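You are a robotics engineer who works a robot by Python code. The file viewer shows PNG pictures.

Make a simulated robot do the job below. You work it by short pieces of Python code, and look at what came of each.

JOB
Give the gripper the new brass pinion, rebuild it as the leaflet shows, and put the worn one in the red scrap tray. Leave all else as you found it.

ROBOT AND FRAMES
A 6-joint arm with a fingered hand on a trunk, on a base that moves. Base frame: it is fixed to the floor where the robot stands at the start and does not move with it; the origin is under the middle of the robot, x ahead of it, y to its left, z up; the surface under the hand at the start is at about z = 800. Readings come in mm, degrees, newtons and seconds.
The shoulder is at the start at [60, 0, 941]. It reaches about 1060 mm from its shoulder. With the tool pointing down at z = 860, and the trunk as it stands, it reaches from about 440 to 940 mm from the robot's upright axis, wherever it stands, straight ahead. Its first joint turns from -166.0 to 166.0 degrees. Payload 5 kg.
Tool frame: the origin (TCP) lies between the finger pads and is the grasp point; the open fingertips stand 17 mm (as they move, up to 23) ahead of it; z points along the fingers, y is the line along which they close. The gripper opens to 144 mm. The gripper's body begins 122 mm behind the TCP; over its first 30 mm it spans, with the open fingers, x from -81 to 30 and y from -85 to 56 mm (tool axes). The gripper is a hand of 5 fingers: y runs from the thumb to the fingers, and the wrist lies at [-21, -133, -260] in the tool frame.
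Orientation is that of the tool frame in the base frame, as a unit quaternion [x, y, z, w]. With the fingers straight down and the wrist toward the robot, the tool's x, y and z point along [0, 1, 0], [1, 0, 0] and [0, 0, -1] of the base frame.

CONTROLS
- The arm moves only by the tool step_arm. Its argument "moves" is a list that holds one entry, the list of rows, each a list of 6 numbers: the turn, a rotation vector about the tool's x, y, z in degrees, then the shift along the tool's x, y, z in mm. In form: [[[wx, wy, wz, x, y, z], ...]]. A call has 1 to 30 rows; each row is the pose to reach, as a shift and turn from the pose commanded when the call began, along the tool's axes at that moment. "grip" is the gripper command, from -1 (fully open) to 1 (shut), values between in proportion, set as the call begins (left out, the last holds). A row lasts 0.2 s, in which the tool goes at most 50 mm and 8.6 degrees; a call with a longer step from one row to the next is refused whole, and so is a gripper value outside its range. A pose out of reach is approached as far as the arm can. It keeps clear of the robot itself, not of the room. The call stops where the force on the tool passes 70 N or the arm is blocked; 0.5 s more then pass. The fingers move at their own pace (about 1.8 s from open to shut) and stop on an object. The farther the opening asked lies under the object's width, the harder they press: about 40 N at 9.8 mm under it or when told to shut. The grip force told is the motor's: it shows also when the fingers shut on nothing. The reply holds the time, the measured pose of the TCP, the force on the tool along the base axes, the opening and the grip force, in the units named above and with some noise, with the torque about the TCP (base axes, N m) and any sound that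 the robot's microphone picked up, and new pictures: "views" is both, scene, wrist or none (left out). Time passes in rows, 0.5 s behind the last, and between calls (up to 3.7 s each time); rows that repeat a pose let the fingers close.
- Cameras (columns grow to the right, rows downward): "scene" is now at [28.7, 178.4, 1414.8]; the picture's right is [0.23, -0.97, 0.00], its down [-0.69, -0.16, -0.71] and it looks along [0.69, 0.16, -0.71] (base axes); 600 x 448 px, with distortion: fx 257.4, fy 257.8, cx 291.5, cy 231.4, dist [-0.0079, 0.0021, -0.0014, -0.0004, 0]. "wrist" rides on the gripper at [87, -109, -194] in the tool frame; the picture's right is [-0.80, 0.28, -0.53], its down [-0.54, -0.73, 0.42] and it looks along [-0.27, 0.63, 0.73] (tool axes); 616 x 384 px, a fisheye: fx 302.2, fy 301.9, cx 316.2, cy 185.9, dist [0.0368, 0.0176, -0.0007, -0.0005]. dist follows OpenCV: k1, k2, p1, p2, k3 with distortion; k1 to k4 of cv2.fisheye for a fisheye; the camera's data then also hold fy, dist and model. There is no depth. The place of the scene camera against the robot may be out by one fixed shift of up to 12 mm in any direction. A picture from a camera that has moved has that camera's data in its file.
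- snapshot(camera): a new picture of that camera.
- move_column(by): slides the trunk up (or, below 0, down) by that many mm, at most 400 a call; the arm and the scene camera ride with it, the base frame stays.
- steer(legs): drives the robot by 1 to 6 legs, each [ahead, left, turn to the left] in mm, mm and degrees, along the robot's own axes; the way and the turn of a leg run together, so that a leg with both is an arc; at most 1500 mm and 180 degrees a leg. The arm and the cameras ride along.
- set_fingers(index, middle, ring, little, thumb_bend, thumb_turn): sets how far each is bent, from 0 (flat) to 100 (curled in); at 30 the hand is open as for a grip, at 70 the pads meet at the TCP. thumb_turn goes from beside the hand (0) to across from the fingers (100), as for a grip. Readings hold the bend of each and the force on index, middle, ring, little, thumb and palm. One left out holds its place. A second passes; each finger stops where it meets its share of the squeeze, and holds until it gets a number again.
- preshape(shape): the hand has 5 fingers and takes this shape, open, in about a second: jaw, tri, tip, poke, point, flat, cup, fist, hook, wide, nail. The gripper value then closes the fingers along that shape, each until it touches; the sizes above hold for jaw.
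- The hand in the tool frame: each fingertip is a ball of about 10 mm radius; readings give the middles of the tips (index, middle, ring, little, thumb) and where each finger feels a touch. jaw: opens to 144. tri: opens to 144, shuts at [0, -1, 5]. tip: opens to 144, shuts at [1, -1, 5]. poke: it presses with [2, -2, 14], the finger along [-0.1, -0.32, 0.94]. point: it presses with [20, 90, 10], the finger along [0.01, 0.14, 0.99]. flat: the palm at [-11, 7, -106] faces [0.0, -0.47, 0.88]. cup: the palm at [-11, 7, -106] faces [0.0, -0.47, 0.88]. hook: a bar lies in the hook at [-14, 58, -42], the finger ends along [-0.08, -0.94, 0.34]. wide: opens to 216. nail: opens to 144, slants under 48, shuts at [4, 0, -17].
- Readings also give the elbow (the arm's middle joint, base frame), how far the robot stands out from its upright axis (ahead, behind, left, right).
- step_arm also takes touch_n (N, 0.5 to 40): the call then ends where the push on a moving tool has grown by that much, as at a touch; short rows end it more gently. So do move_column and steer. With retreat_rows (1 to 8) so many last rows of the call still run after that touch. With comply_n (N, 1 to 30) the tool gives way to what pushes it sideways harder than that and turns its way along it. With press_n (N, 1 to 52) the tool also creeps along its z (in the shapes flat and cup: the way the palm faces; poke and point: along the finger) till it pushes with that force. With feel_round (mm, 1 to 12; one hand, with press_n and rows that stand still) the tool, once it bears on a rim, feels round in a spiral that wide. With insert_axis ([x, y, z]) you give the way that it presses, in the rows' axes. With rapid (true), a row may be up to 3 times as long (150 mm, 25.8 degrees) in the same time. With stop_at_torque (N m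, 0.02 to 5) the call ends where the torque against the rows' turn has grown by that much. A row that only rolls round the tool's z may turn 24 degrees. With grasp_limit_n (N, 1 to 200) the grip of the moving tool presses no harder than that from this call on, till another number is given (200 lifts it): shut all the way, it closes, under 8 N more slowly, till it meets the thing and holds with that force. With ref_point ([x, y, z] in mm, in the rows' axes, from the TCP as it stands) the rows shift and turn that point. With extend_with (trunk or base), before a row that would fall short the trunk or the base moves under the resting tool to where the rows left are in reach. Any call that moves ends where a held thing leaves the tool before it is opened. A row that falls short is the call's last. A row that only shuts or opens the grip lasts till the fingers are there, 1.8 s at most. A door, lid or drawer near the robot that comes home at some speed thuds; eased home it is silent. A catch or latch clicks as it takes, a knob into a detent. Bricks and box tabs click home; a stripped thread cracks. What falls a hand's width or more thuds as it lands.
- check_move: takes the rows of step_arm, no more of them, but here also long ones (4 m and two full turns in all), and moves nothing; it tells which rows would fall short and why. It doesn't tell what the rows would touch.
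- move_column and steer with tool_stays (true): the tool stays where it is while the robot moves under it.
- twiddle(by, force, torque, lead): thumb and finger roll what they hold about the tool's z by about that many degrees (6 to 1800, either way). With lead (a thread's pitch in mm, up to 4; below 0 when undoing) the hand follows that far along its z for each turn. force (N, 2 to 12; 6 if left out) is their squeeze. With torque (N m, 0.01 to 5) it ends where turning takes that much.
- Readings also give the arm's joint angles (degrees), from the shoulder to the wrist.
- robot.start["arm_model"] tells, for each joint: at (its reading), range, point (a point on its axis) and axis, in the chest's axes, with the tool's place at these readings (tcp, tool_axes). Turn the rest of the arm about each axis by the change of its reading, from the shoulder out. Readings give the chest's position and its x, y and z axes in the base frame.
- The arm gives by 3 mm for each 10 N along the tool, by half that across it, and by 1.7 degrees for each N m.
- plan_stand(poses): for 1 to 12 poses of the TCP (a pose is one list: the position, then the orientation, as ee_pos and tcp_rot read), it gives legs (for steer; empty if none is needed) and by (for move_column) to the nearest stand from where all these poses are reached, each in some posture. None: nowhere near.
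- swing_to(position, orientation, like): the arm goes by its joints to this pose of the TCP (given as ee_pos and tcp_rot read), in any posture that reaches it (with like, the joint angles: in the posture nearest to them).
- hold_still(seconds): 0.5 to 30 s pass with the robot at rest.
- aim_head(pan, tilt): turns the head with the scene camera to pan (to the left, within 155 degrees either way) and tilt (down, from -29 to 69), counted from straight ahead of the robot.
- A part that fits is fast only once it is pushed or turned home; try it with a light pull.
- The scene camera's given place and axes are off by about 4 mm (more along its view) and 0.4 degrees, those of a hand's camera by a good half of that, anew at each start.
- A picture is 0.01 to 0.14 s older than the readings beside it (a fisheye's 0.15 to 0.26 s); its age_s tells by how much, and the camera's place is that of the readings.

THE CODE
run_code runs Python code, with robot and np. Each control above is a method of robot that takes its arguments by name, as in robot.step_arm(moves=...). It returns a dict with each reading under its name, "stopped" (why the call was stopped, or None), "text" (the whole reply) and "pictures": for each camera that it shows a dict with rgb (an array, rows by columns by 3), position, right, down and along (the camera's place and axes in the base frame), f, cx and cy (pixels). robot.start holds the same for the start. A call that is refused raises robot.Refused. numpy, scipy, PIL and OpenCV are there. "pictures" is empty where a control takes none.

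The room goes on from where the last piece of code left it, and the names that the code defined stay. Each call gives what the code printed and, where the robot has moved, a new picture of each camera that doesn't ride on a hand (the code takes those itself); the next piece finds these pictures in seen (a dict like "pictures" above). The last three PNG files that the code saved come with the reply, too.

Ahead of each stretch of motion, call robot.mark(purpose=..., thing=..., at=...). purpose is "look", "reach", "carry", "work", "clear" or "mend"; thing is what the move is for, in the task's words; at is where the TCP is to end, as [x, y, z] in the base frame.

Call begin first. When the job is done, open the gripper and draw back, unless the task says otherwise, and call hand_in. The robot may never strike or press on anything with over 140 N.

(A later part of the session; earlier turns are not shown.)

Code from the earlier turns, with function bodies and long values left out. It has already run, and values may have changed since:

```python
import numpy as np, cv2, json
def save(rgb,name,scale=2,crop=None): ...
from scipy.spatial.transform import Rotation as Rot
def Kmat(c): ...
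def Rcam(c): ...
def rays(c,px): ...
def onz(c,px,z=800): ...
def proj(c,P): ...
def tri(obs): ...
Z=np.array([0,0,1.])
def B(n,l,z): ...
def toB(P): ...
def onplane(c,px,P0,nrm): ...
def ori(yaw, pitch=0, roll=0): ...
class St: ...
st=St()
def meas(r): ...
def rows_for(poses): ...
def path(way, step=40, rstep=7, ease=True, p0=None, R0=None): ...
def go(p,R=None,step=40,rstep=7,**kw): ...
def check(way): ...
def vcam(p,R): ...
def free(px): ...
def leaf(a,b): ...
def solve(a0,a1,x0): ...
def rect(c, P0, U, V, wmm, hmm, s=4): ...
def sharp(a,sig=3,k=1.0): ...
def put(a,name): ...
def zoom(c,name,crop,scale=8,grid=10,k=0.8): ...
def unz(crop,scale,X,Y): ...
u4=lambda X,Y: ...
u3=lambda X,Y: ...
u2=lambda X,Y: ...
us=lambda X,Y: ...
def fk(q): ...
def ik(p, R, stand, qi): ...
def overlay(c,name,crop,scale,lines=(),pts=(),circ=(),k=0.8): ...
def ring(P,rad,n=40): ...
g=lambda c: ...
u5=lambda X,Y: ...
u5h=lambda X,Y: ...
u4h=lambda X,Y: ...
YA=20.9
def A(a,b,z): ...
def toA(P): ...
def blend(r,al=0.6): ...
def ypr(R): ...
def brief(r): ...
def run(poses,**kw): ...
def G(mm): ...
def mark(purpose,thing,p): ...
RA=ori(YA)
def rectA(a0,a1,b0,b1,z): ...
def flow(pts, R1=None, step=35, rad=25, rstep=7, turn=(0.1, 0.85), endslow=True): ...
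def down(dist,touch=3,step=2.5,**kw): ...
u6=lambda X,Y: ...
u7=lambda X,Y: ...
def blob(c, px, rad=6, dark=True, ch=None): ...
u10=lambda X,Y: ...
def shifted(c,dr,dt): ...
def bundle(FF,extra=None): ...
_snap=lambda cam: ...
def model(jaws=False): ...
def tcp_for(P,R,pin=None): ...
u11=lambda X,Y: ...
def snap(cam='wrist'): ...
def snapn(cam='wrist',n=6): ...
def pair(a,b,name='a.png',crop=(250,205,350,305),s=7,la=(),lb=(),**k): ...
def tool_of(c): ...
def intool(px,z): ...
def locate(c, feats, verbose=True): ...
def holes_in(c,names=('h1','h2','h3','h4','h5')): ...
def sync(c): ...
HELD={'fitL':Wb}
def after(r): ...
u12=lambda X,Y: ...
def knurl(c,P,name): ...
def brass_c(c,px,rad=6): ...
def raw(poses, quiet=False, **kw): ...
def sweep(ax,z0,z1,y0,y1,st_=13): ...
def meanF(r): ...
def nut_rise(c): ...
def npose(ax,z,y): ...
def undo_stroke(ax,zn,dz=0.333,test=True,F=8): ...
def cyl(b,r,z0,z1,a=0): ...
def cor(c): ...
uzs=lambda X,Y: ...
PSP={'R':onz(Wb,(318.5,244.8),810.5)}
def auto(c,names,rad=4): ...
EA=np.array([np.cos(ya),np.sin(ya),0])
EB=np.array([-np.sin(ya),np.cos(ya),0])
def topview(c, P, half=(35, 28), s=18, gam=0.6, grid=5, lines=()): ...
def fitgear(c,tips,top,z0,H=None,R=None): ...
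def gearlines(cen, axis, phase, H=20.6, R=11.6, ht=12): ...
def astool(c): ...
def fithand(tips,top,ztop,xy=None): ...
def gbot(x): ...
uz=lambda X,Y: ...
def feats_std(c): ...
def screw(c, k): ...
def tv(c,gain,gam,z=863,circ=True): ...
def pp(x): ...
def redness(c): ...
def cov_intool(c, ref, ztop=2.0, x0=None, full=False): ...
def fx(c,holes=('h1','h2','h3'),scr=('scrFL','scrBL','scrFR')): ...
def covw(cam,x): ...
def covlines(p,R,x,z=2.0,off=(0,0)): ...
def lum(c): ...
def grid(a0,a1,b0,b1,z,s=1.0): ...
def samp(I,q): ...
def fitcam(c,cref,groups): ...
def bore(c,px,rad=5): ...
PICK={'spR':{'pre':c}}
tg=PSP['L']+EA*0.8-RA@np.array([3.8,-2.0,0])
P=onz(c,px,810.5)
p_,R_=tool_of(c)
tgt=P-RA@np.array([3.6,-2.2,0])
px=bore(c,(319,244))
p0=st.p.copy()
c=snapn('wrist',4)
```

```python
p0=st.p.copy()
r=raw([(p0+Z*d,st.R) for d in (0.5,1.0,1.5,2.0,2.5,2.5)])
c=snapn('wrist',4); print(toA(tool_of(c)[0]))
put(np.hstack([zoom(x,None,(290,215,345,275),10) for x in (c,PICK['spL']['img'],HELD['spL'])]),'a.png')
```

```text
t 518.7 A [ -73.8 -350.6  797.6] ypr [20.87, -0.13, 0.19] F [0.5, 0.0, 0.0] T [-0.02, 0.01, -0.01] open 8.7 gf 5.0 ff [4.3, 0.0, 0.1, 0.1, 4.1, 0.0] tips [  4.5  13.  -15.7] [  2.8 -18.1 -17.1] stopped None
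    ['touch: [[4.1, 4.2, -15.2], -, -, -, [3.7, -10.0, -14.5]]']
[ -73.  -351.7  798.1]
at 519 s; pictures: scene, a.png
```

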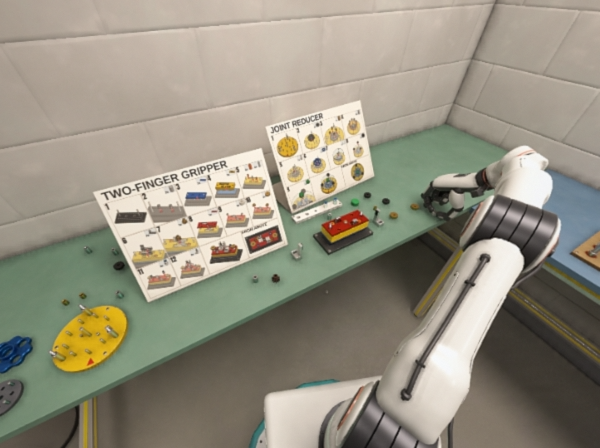

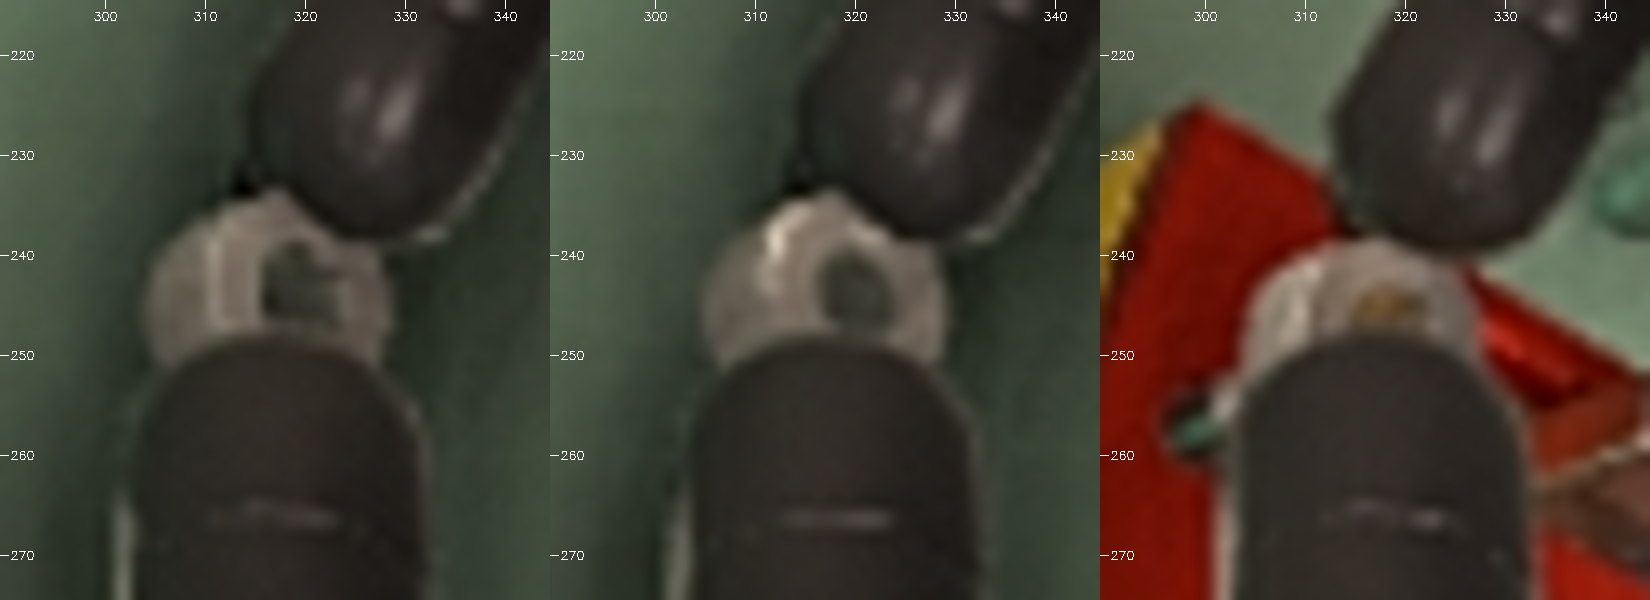

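```python
seq=[snapn('wrist',5) for i in range(6)]
put(np.hstack([zoom(x,None,(298,225,335,260),9) for x in [c]+seq[1::2]+[seq[-1]]]),'a.png')
for x in [c]+seq:
    im=np.asarray(x['rgb'],float)[228:256,298:334]; m=np.clip((im[...,0]-65)/25,0,1); yy,xx=np.mgrid[228:256,298:334]
    print(round(m.sum(),1),round((m*xx).sum()/m.sum(),2),round((m*yy).sum()/m.sum(),2))
```

```text
220.6 314.83 242.0
241.9 314.74 241.84
227.1 314.82 241.93
226.9 314.82 241.96
223.5 314.82 241.96
199.3 314.77 242.09
206.6 314.8 242.07
at 519 s; pictures: a.png
```

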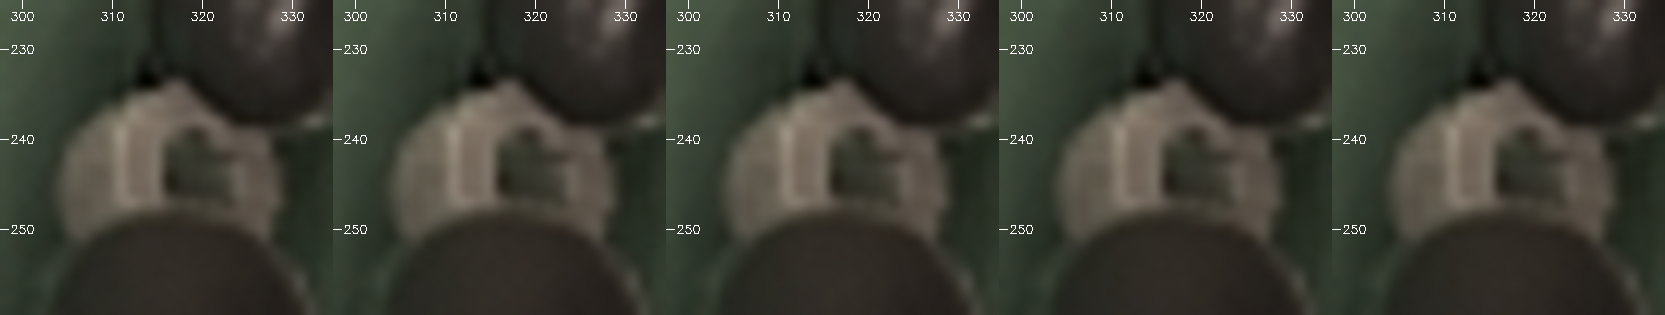

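```python
r=raw([(st.p,st.R)]*2,grip=1,grasp_limit_n=8)
c=snapn('wrist',4); print(toA(tool_of(c)[0]))
put(np.hstack([zoom(x,None,(290,215,345,275),10) for x in (c,seq[-1],HELD['spR'])]),'a.png')
```

```text
t 519.5 A [ -73.7 -350.5  797.6] ypr [20.87, -0.22, 0.12] F [1.2, -0.6, -0.5] T [0.02, 0.04, 0.07] open 7.4 gf 8.2 ff [6.7, 0.0, 0.0, 0.0, 6.5, 0.0] tips [  4.2  12.7 -15.2] [  3.4 -17.6 -18.7] stopped None
    ['mean force: [-0.09, -0.19, 0.02]', 'touch: [[4.1, 6.7, -12.7], -, -, -, [4.0, -8.6, -14.1]]']
[ -73.1 -351.7  798.1]
at 520 s; pictures: scene, a.png
```

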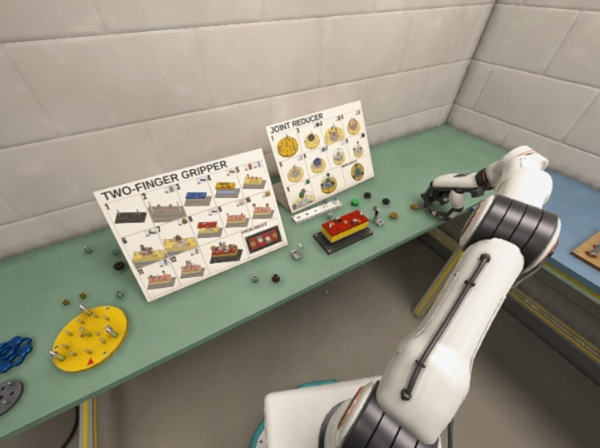

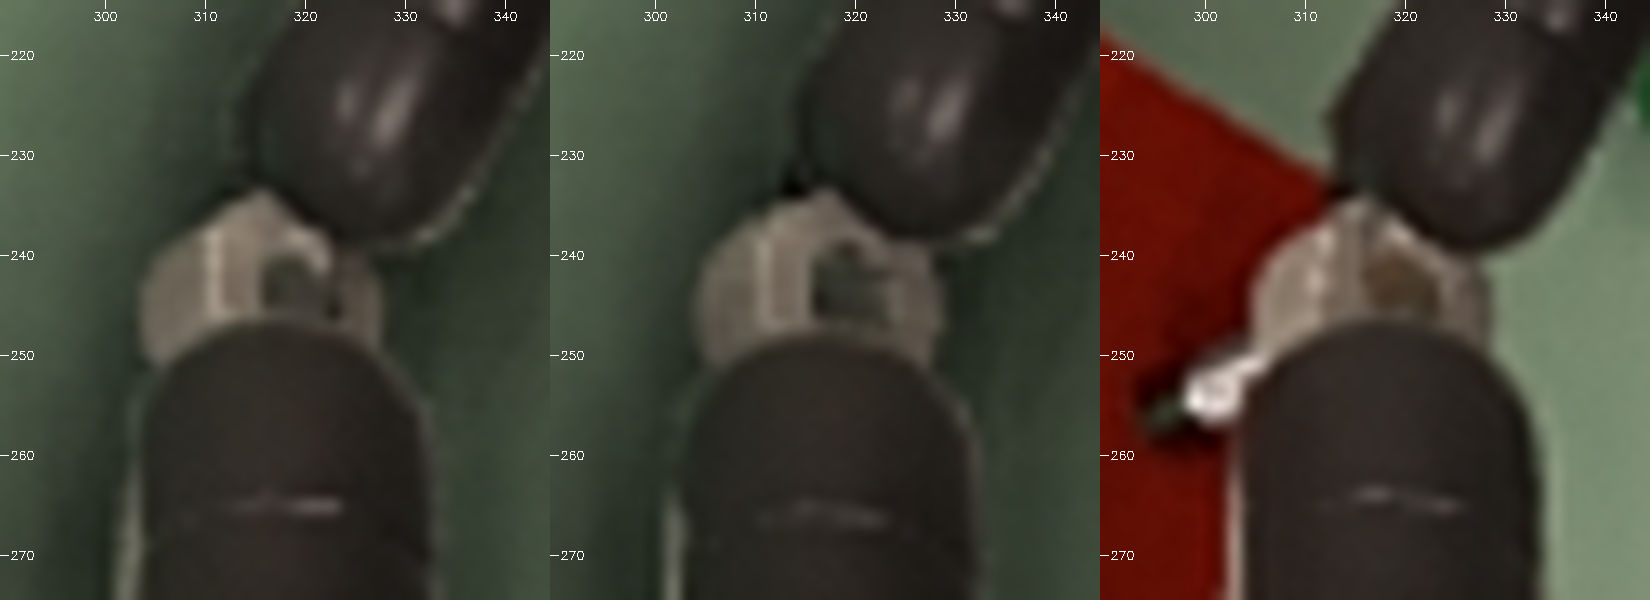

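```python
p0=st.p.copy()
r=raw([(p0-Z*0.5,st.R),(p0-Z*0.7,st.R)],grip=G(21),grasp_limit_n=8)
c=snapn('wrist',4); a1=zoom(c,None,(290,215,345,275),10); print(toA(tool_of(c)[0]))
px=bore(c,(318,245),4); print(px,intool(px,-12.5))
put(a1,'a.png')
```

```text
t 521.2 A [ -73.8 -350.6  797.6] ypr [20.87, -0.22, 0.12] F [0.5, 0.6, -0.7] T [0.01, -0.01, 0.01] open 22.1 gf 0.2 ff [0.0, 0.0, 0.0, 0.0, 0.0, 0.1] tips [  4.4  22.  -15.9] [  3.8 -21.7 -18.2] stopped None
[ -73.  -351.7  798.1]
[317.4 246.2] [  4.4  -4.1 -12.5]
at 521 s; pictures: scene, a.png
```

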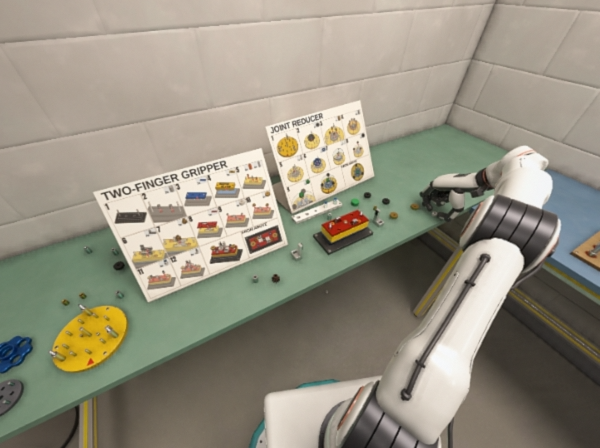

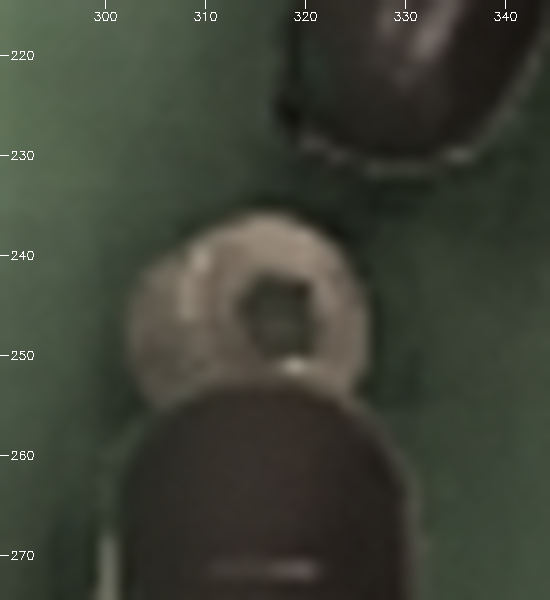

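```python
PICK['spL']['pre2']=c
r=raw([(st.p,st.R)]*2,grip=1,grasp_limit_n=5)
c=snapn('wrist',4); PICK['spL']['img2']=c
put(np.hstack([zoom(x,None,(290,215,345,275),10) for x in (c,PICK['spL']['pre2'],HELD['spL'])]),'a.png')
```

```text
t 522.7 A [ -73.9 -350.6  798. ] ypr [20.87, -0.22, 0.12] F [0.2, 0.6, 0.7] T [0.03, 0.02, -0.03] open 8.3 gf 5.0 ff [4.1, 0.0, 0.1, 0.0, 4.2, 0.0] tips [  4.9  12.6 -15.6] [  3.1 -16.4 -17.9] stopped None
    ['mean force: [0.31, -0.01, 0.53]', 'touch: [[3.7, 5.7, -10.8], -, -, -, [2.1, -9.0, -8.9]]']
at 523 s; pictures: scene, a.png
```

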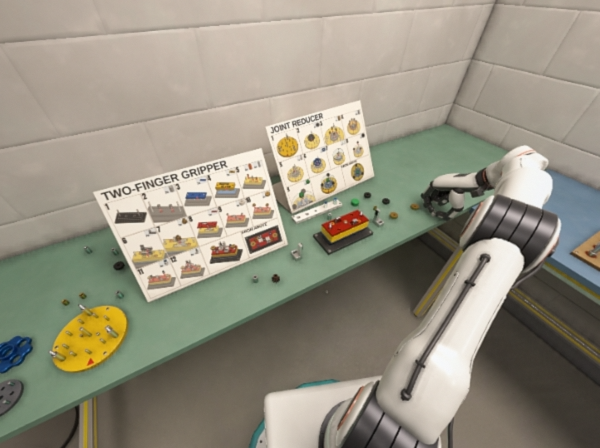

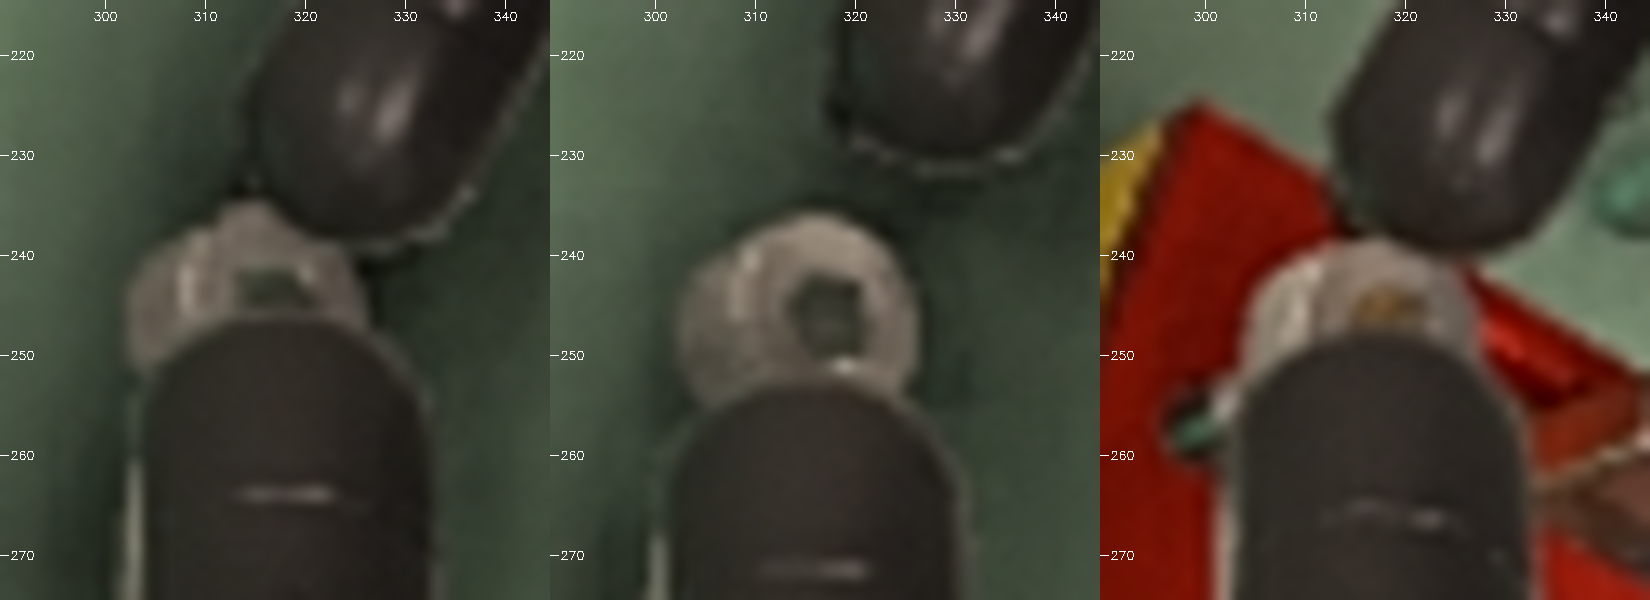

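```python
Pst=A(0,59.8,883); pin=np.array([4.0,-2.4,0]); tg=Pst-RA@pin
mark('carry','white spacer',np.r_[tg[:2],861])
p0=st.p.copy()
r=raw([(p0+Z*d,st.R) for d in (1.5,3,5,8)])
c=snapn('wrist',4); PICK['spL']['img3']=c
put(np.hstack([zoom(x,None,(290,215,345,275),10) for x in (c,PICK['spL']['img2'],HELD['spL'])]),'a.png')
```

```text
t 524.0 A [ -74.4 -351.5  806.4] ypr [20.87, -0.22, 0.12] F [-0.2, 0.2, -0.9] T [0.0, 0.01, -0.02] open 7.8 gf 4.9 ff [3.4, 0.0, 0.0, 0.0, 3.5, 0.0] tips [  4.9  12.6 -15.6] [  3.1 -16.4 -17.9] stopped None
    ['touch: [[3.1, 6.0, -9.8], -, -, -, [2.1, -9.1, -9.0]]']
at 524 s; pictures: scene, a.png
```

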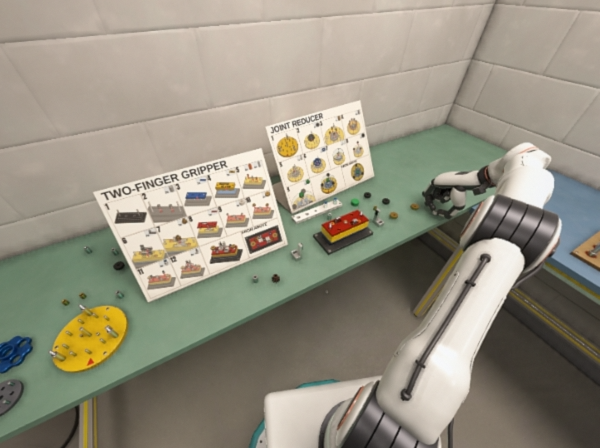

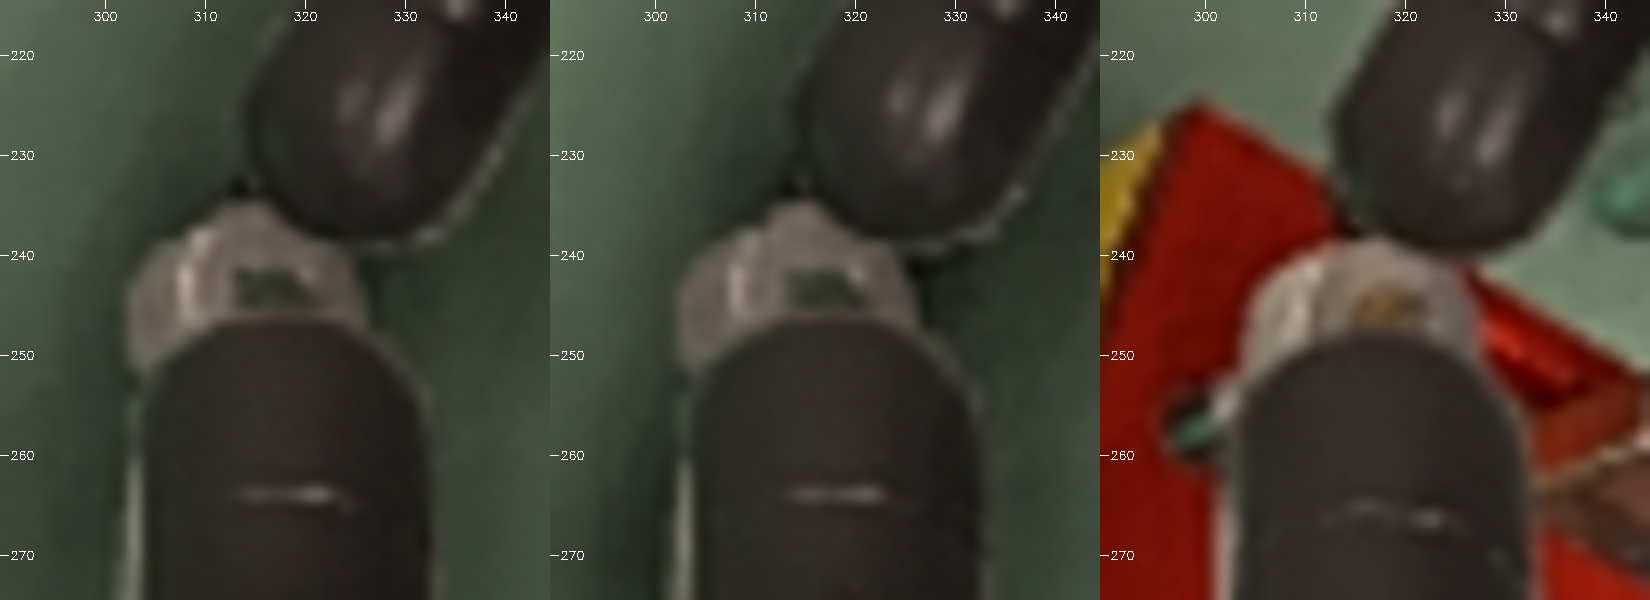

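```python
st.p=(tool_of(c)[0]+np.array(r['ee_pos']))/2
rows=flow([A(-70,-345,850),A(-30,-200,896),np.r_[tg[:2],896]-EB*10,np.r_[tg[:2],885]],RA,step=18.5,rad=40); print(len(rows))
r=run(rows)
c=snapn('wrist',10); cl=locate(c,holes_in(c,('h1','h2','h3'))+[screw(c,k) for k in ('scrFL','scrBL')])
a1=overlay(cl,None,(285,215,345,275),12,[ring(Pst,3),ring(A(0,59.8,863.5),4)])
put(np.hstack([a1,zoom(PICK['spL']['img3'],None,(285,215,345,275),12)]),'a.png')
```

```text
27
t 525.3 A [ -70.  -340.1  838.1] ypr [20.87, -0.22, 0.12] F [-0.7, 1.4, 0.0] T [-0.03, -0.02, -0.02] open 0.1 gf 3.5 ff [0.0, 0.0, 0.1, 0.0, 0.0, 0.0] tips [  5.4   8.3 -14.8] [  2.7 -10.5 -18.1] stopped stopped in row 5: the held thing left the tool; the commanded pose is now the measured one
    ['stopped in row 5: the held thing left the tool; the commanded pose is now the measured one']
locate [-0.01, -0.08, 0.1, -0.05, -0.82, -0.32] res [[0.0, -3.0], [-0.1, 1.2]] tcp moves [-0.1  0.9  0.3] tcp A [ -68.9 -340.7  837.8]
at 525 s; pictures: scene, a.png
```

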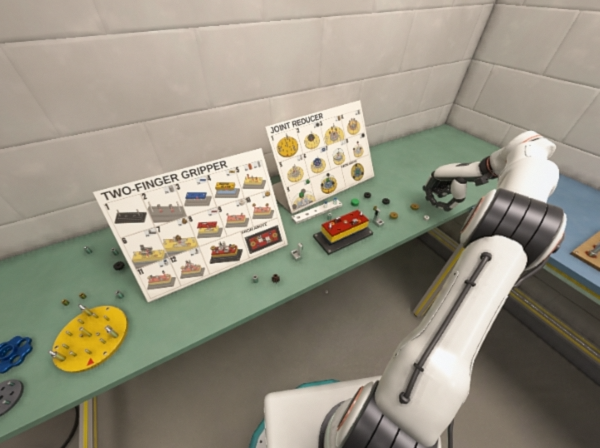

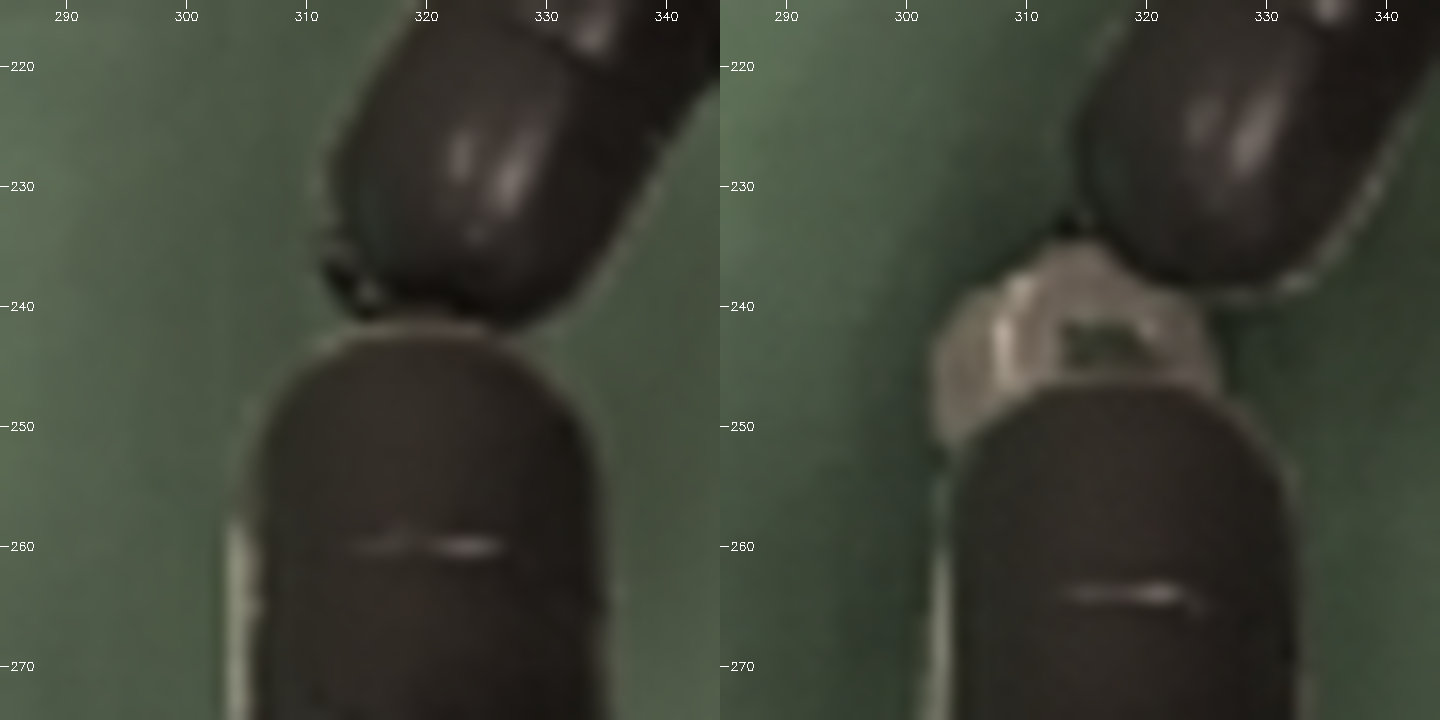

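```python
s=snapn('scene',8); c=snapn('wrist',8)
save(c['rgb'],'w.png',2); put(zoom(s,None,(365,160,470,250),10,10),'s.png')
put(zoom(c,None,(230,200,340,310),9,10),'a.png')
print(st.last['text'])
```

```text
time_s: 525.3
ee_pos: [679.7, -601.0, 838.1]
tcp_rot: [0.567, 0.823, -0.002, 0.001]
contact_force: [-0.7, 1.4, 0.0]
torque: [-0.03, -0.02, -0.02]
opening: 0.1
grip_force: 3.5
shape: nail
bend: [75.0, 93.0, 95.0, 96.0, 57.0, 100.0]
finger forces: [0.0, 0.0, 0.1, 0.0, 0.0, 0.0]
fingertips: [[5.4, 8.3, -14.8], [-13.0, -4.6, -67.0], [-35.0, -10.0, -78.8], [-51.5, -12.6, -87.7], [2.7, -10.5, -18.1]]
joint angles: [47.4, 48.2, 0.0, 54.1, 14.7, 79.5, -102.8]
elbow: [285.1, -365.6, 1149.9]
joints allow a turn about the tool's z of: [150.0, -20.0]
trunk travel left (down, up): [-350.0, 240.0]
robot x, y, heading: [29.8, -148.2, -0.3]
stands out: [720.0, 319.0, 319.0, 573.0]
chest position: [33.1, -150.2, 941.5]
chest axes: [[1.0, -0.0059, -0.0012], [0.0059, 1.0, 0.0011], [0.0012, -0.0011, 1.0]]
head pan, tilt: [-8.0, 45.0]
stopped in row 5: the held thing left the tool; the commanded pose is now the measured one
at 525 s; pictures: w.png, s.png, a.png
```

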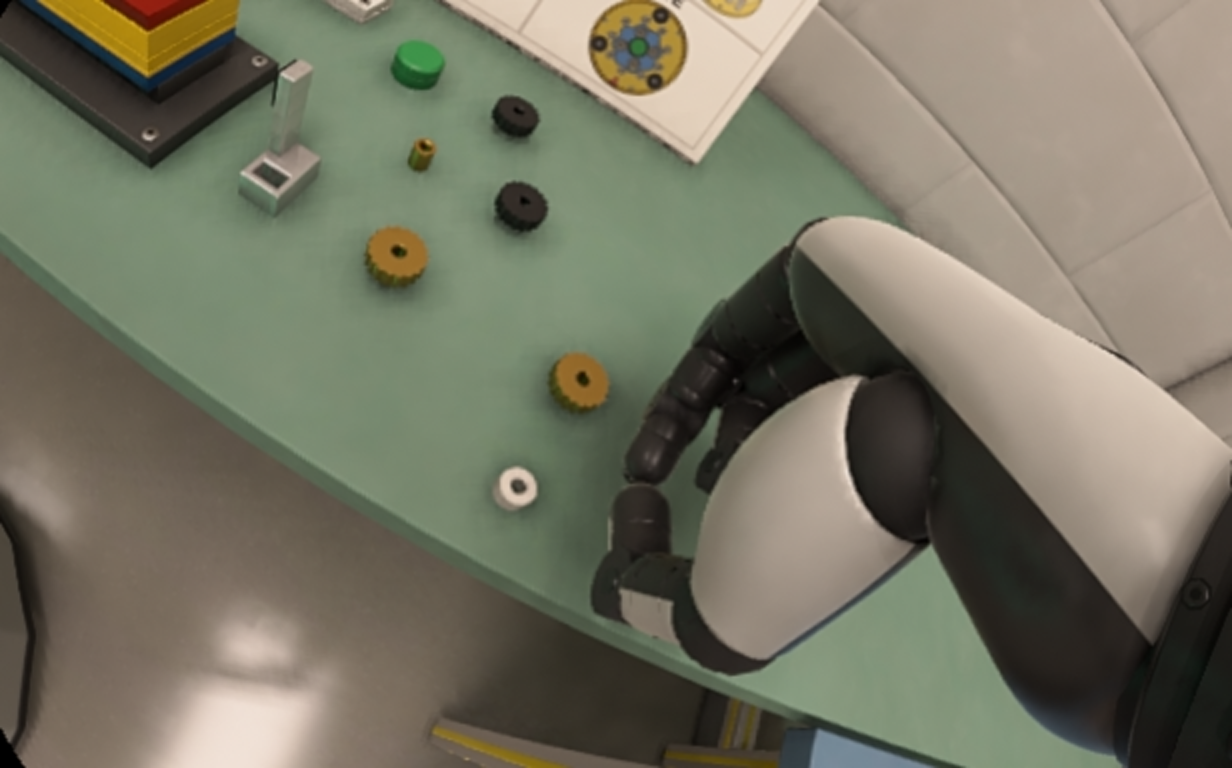

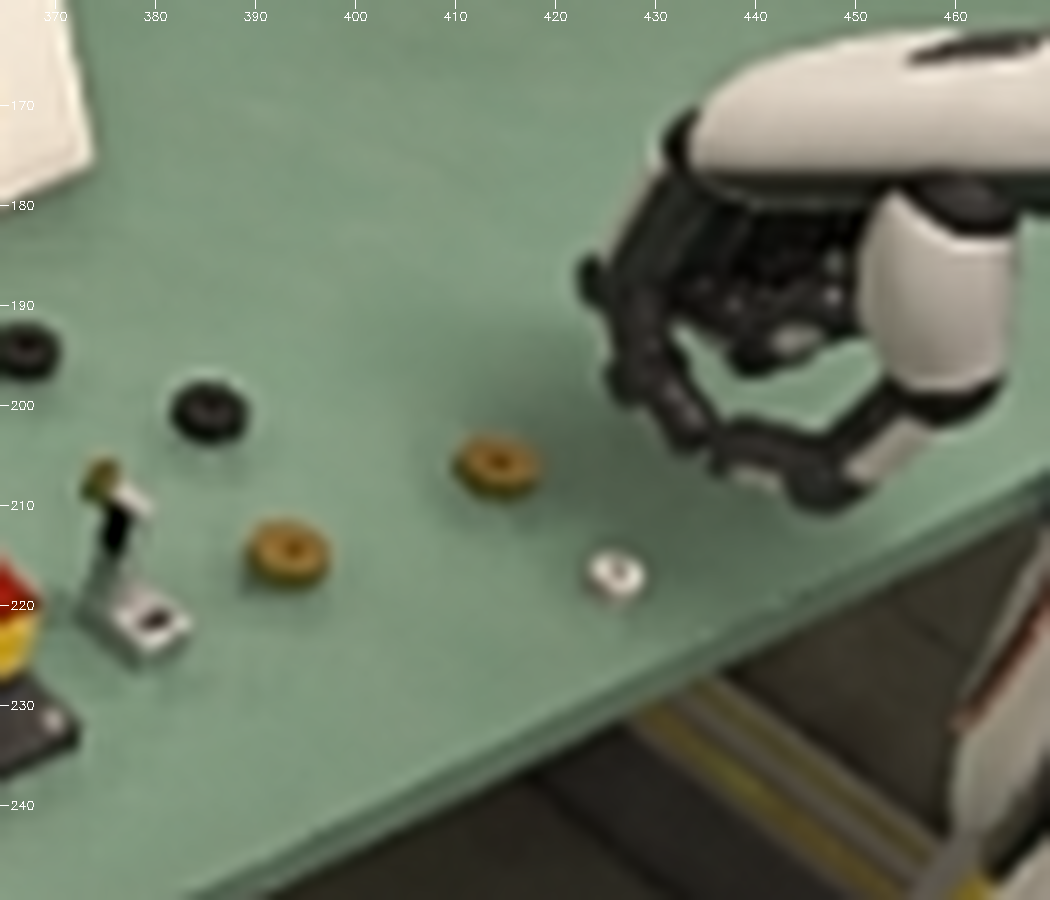

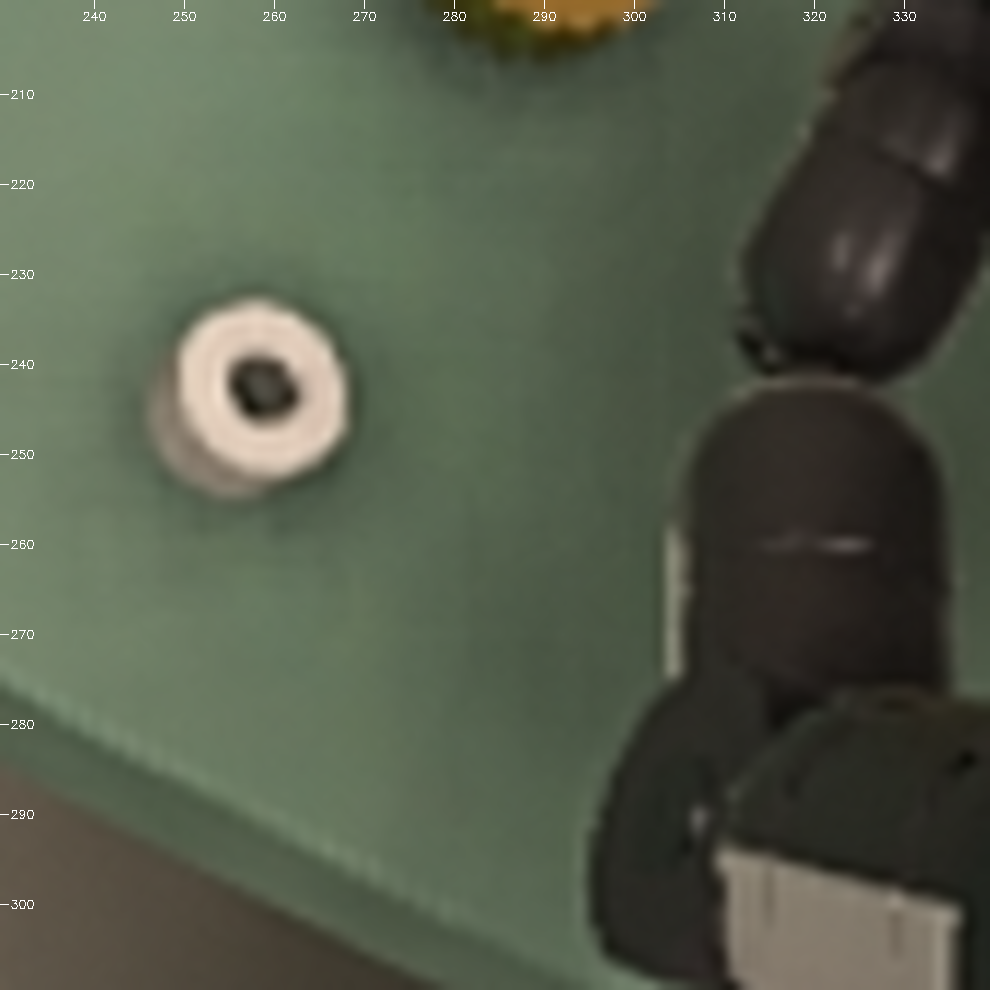

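```python
px=bore(c,(258.7,242.7)); P=onz(c,px,811); print(px,toA(P)); PS2=P.copy()
sync(c)
tg=P-RA@np.array([0,-1.5,0])
mark('mend','white spacer',np.r_[tg[:2],818])
r=run(flow([np.r_[tg[:2],858]],RA,step=20))
r=after(robot.preshape(shape='tri'))
r=run([(st.p,RA)]*2+path([(np.r_[tg[:2],832],RA)],step=6),grip=G(26),grasp_limit_n=200)
c=snapn('wrist'); px=bore(c,proj(c,PS2)[0],4); P=onz(c,px,811); p_,R_=tool_of(c); print(px,toA(P),toA(p_),R_.T@(P-p_)); print(r['fingertips'])
put(overlay(c,None,(260,195,360,305),9,[ring(P,8),ring(P,3.5),ring(P-Z*9.5,8)]),'a.png')
```

```text
[258.8 242.8] [ -76.3 -305.   811. ]
t 526.7 A [ -73.3 -303.6  859.8] ypr [20.87, -0.16, 0.03] F [0.5, -0.6, 0.7] T [-0.01, -0.01, -0.01] open 0.1 gf 5.0 ff [0.0, 0.1, 0.1, 0.0, 0.0, 0.0] tips [  4.7   7.3 -16. ] [  3.5 -10.  -17.3] stopped None
t 527.6 A [ -73.3 -304.6  858.4] ypr [20.87, -0.07, 0.09] F [-0.3, 0.1, 0.1] T [-0.01, -0.02, 0.02] open 132.0 gf 0.1 ff [0.0, 0.0, 0.1, 0.0, 0.0, 0.0] tips [ 9.6 76.5  5.6] [  0.6 -80.4   4. ] stopped None
t 529.8 A [ -77.3 -305.   830.9] ypr [20.87, -0.09, -0.07] F [-0.9, -0.3, -0.2] T [0.01, 0.0, -0.01] open 28.7 gf 0.1 ff [0.1, 0.0, 0.0, 0.1, 0.1, 0.0] tips [11.6 17.7  3.7] [  0.9 -19.    1.4] stopped None
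[299.6 256.2] [ -78.4 -303.8  811. ] [ -75.8 -305.8  830.1] [ 2.1 -2.5 19.1]
[[11.6, 17.7, 3.7], [-12.0, 18.1, 3.7], [-35.7, -9.9, -80.0], [-50.3, -11.5, -89.5], [0.9, -19.0, 1.4]]
at 530 s; pictures: scene, a.png
```

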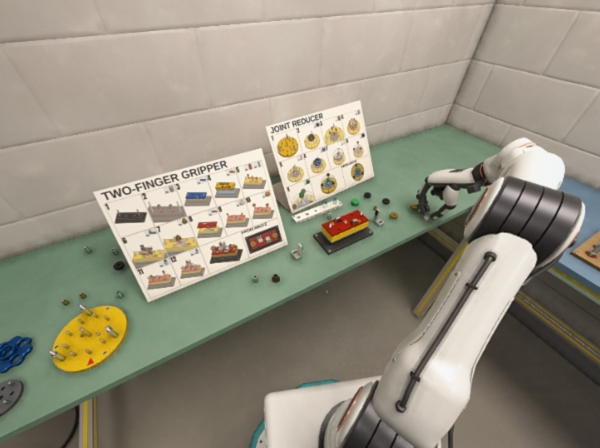

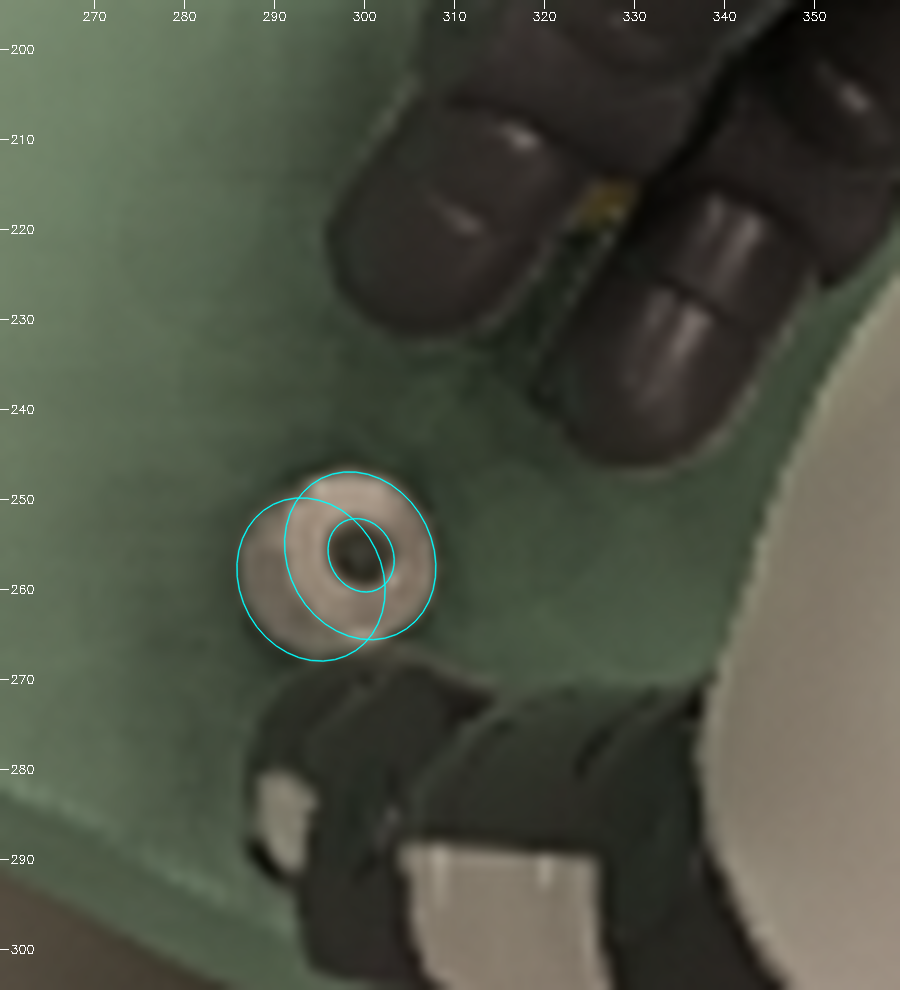

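```python
sync(c)
RT=ori(YA,3.5)
tg=np.r_[P[:2],806]-RT@np.array([0,1.0,10]); print(toA(tg))
r=raw([(np.r_[tg[:2],z],RT) for z in [827,824,821.5,819.5,818,816.5,815,813.5]],touch_n=2)
c=snapn('wrist',4); px=bore(c,proj(c,P)[0],4); P2=onz(c,px,811); p_,R_=tool_of(c); print(px,toA(P2),toA(p_),R_.T@(P2-p_)); print(r['fingertips'])
put(overlay(c,None,(270,205,350,295),10,[ring(P2,8),ring(P2,3.5),ring(P2-Z*9.5,8)]),'a.png')
```

```text
[ -80.  -303.8  815.9]
t 531.9 A [ -79.4 -304.2  819.5] ypr [20.87, -0.07, -3.53] F [0.1, -0.3, 0.8] T [-0.01, 0.04, 0.01] open 26.8 gf 0.1 ff [0.1, 0.0, 0.0, 0.0, 1.1, 0.1] tips [13.  22.5  4.7] [  0.2 -23.9   2.9] stopped stopped in row 8: the force on the tool changed by as much as was asked; the commanded pose now lies on the row's line, as far along as the tool got
    ['touch: [-, -, -, -, [4.9, -28.2, 18.0]]', "stopped in row 8: the force on the tool changed by as much as was asked; the commanded pose now lies on the row's line, as far along as the tool got"]
[309.4 250.6] [ -80.6 -305.   811. ] [ -81.3 -305.5  818.3] [0.6 0.3 7.4]
[[13.0, 22.5, 4.7], [-12.9, 23.7, 5.0], [-35.1, -10.6, -78.3], [-50.9, -11.9, -86.8], [0.2, -23.9, 2.9]]
at 532 s; pictures: scene, a.png
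```

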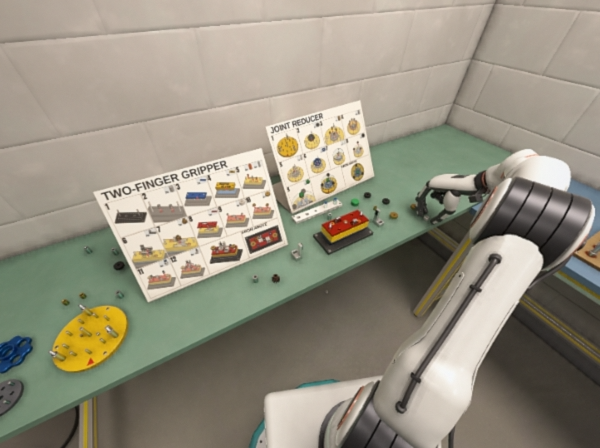

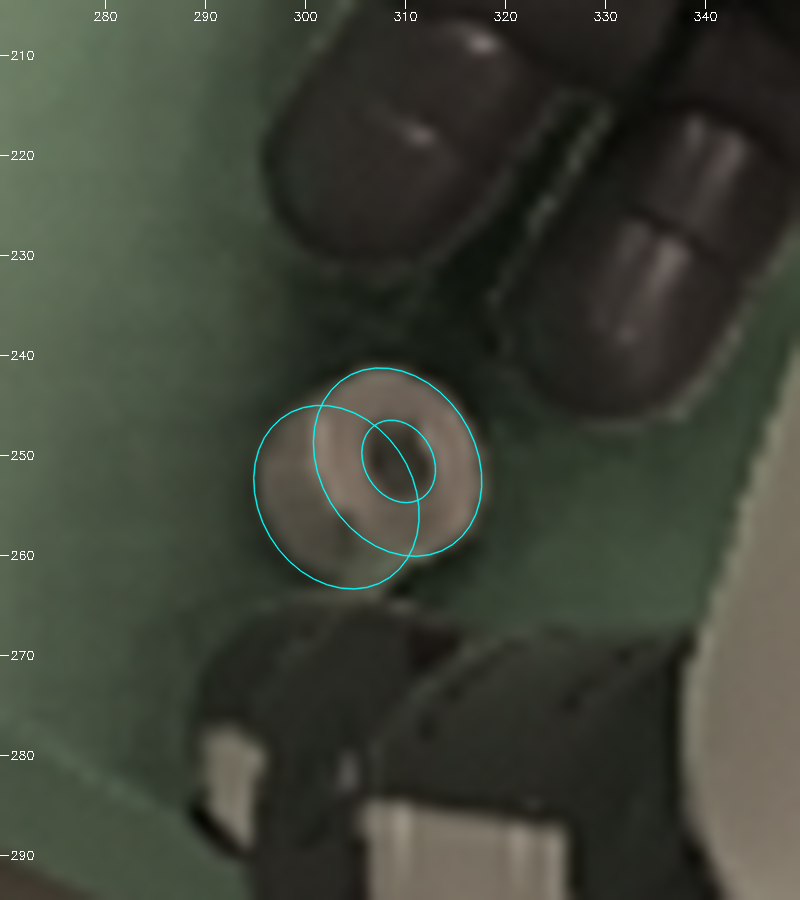

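```python
p0=st.p.copy(); R0=st.R.copy(); piv=np.array([0,0,10.]); 
Rl=Rot.from_rotvec(EB*np.radians(3.5)).as_matrix()@R0; print(ypr(Rl))
pl_=p0+R0@piv-Rl@piv-Z*1.2-EA*0.5
Rm=Rot.from_rotvec(EB*np.radians(1.75)).as_matrix()@R0
r=run([((p0+pl_)/2,Rm)]+[(pl_,Rl)]*7,grip=1,grasp_limit_n=2.5,press_n=3)
c=snapn('wrist',4); print(r['fingertips']); TRI={'a':c}
put(zoom(c,None,(270,205,350,295),10),'a.png')
```

```text
[20.9 -0.1 -0. ]
t 533.9 A [ -79.6 -303.8  817.8] ypr [20.78, 0.04, -0.25] F [0.2, 0.4, 3.3] T [0.02, 0.04, 0.02] open 4.6 gf 2.6 ff [1.1, 2.2, 0.0, 0.0, 4.1, 0.0] tips [12.3 11.   4.8] [ -0.6 -14.1   3.9] stopped None
    ['mean force: [-0.04, -0.03, 1.89]', 'touch: [[6.0, 5.4, 7.8], [-6.0, 7.0, 8.9], -, -, [1.5, -10.0, 10.7]]']
[[12.3, 11.0, 4.8], [-12.2, 12.2, 5.8], [-35.6, -8.9, -84.1], [-51.9, -11.4, -93.0], [-0.6, -14.1, 3.9]]
at 534 s; pictures: scene, a.png
```

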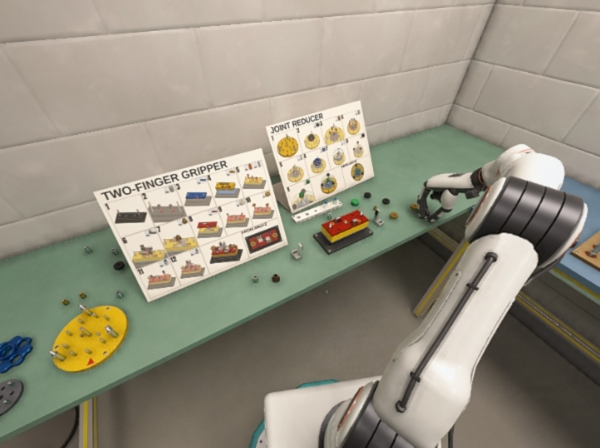

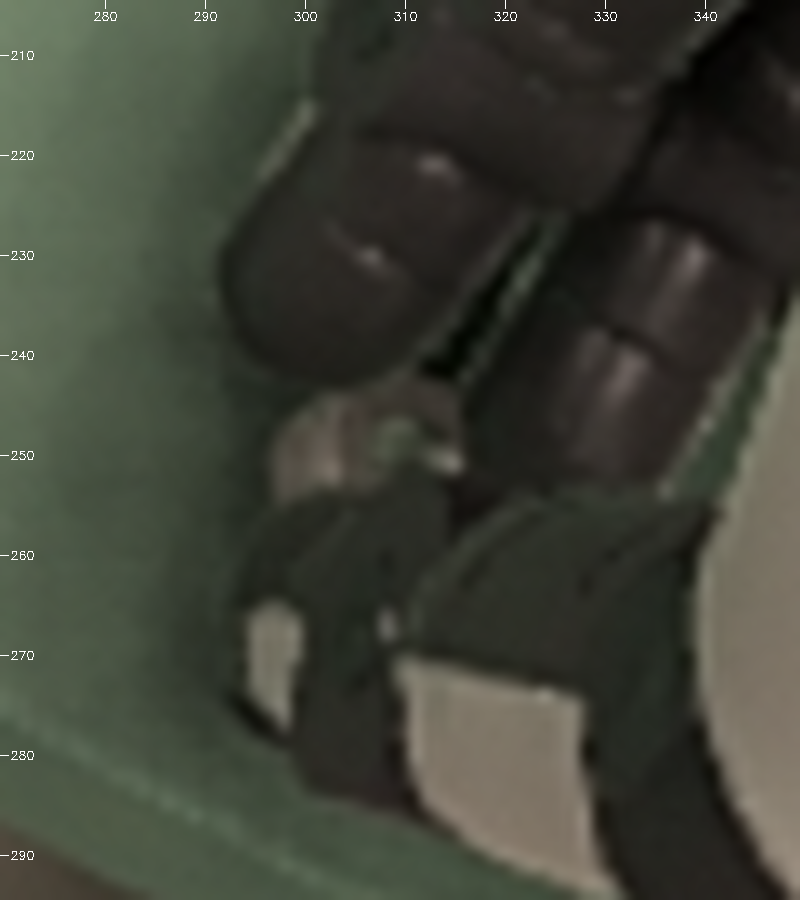

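```python
p0=st.p.copy()
r=raw([(p0+Z*d,st.R) for d in (1,2,3.5,5,7)])
c=snapn('wrist',4); print(r['fingertips']); TRI['b']=c
put(np.hstack([zoom(x,None,(280,225,335,275),14) for x in (c,TRI['a'])]),'a.png')
```

```text
t 535.1 A [ -80.5 -302.8  824.1] ypr [20.78, 0.04, -0.25] F [0.0, 0.4, 0.7] T [-0.02, -0.02, 0.02] open 4.3 gf 2.8 ff [0.9, 1.4, 0.1, 0.0, 1.8, 0.0] tips [12.3 11.   4.8] [ -0.6 -14.1   3.9] stopped None
    ['touch: [[7.3, 4.9, 8.8], [-5.3, 5.9, 8.8], -, -, [-0.1, -5.8, 8.5]]']
[[12.3, 11.0, 4.8], [-12.7, 11.7, 5.2], [-34.8, -9.2, -85.3], [-51.9, -11.4, -93.0], [-0.6, -14.1, 3.9]]
at 535 s; pictures: scene, a.png
```

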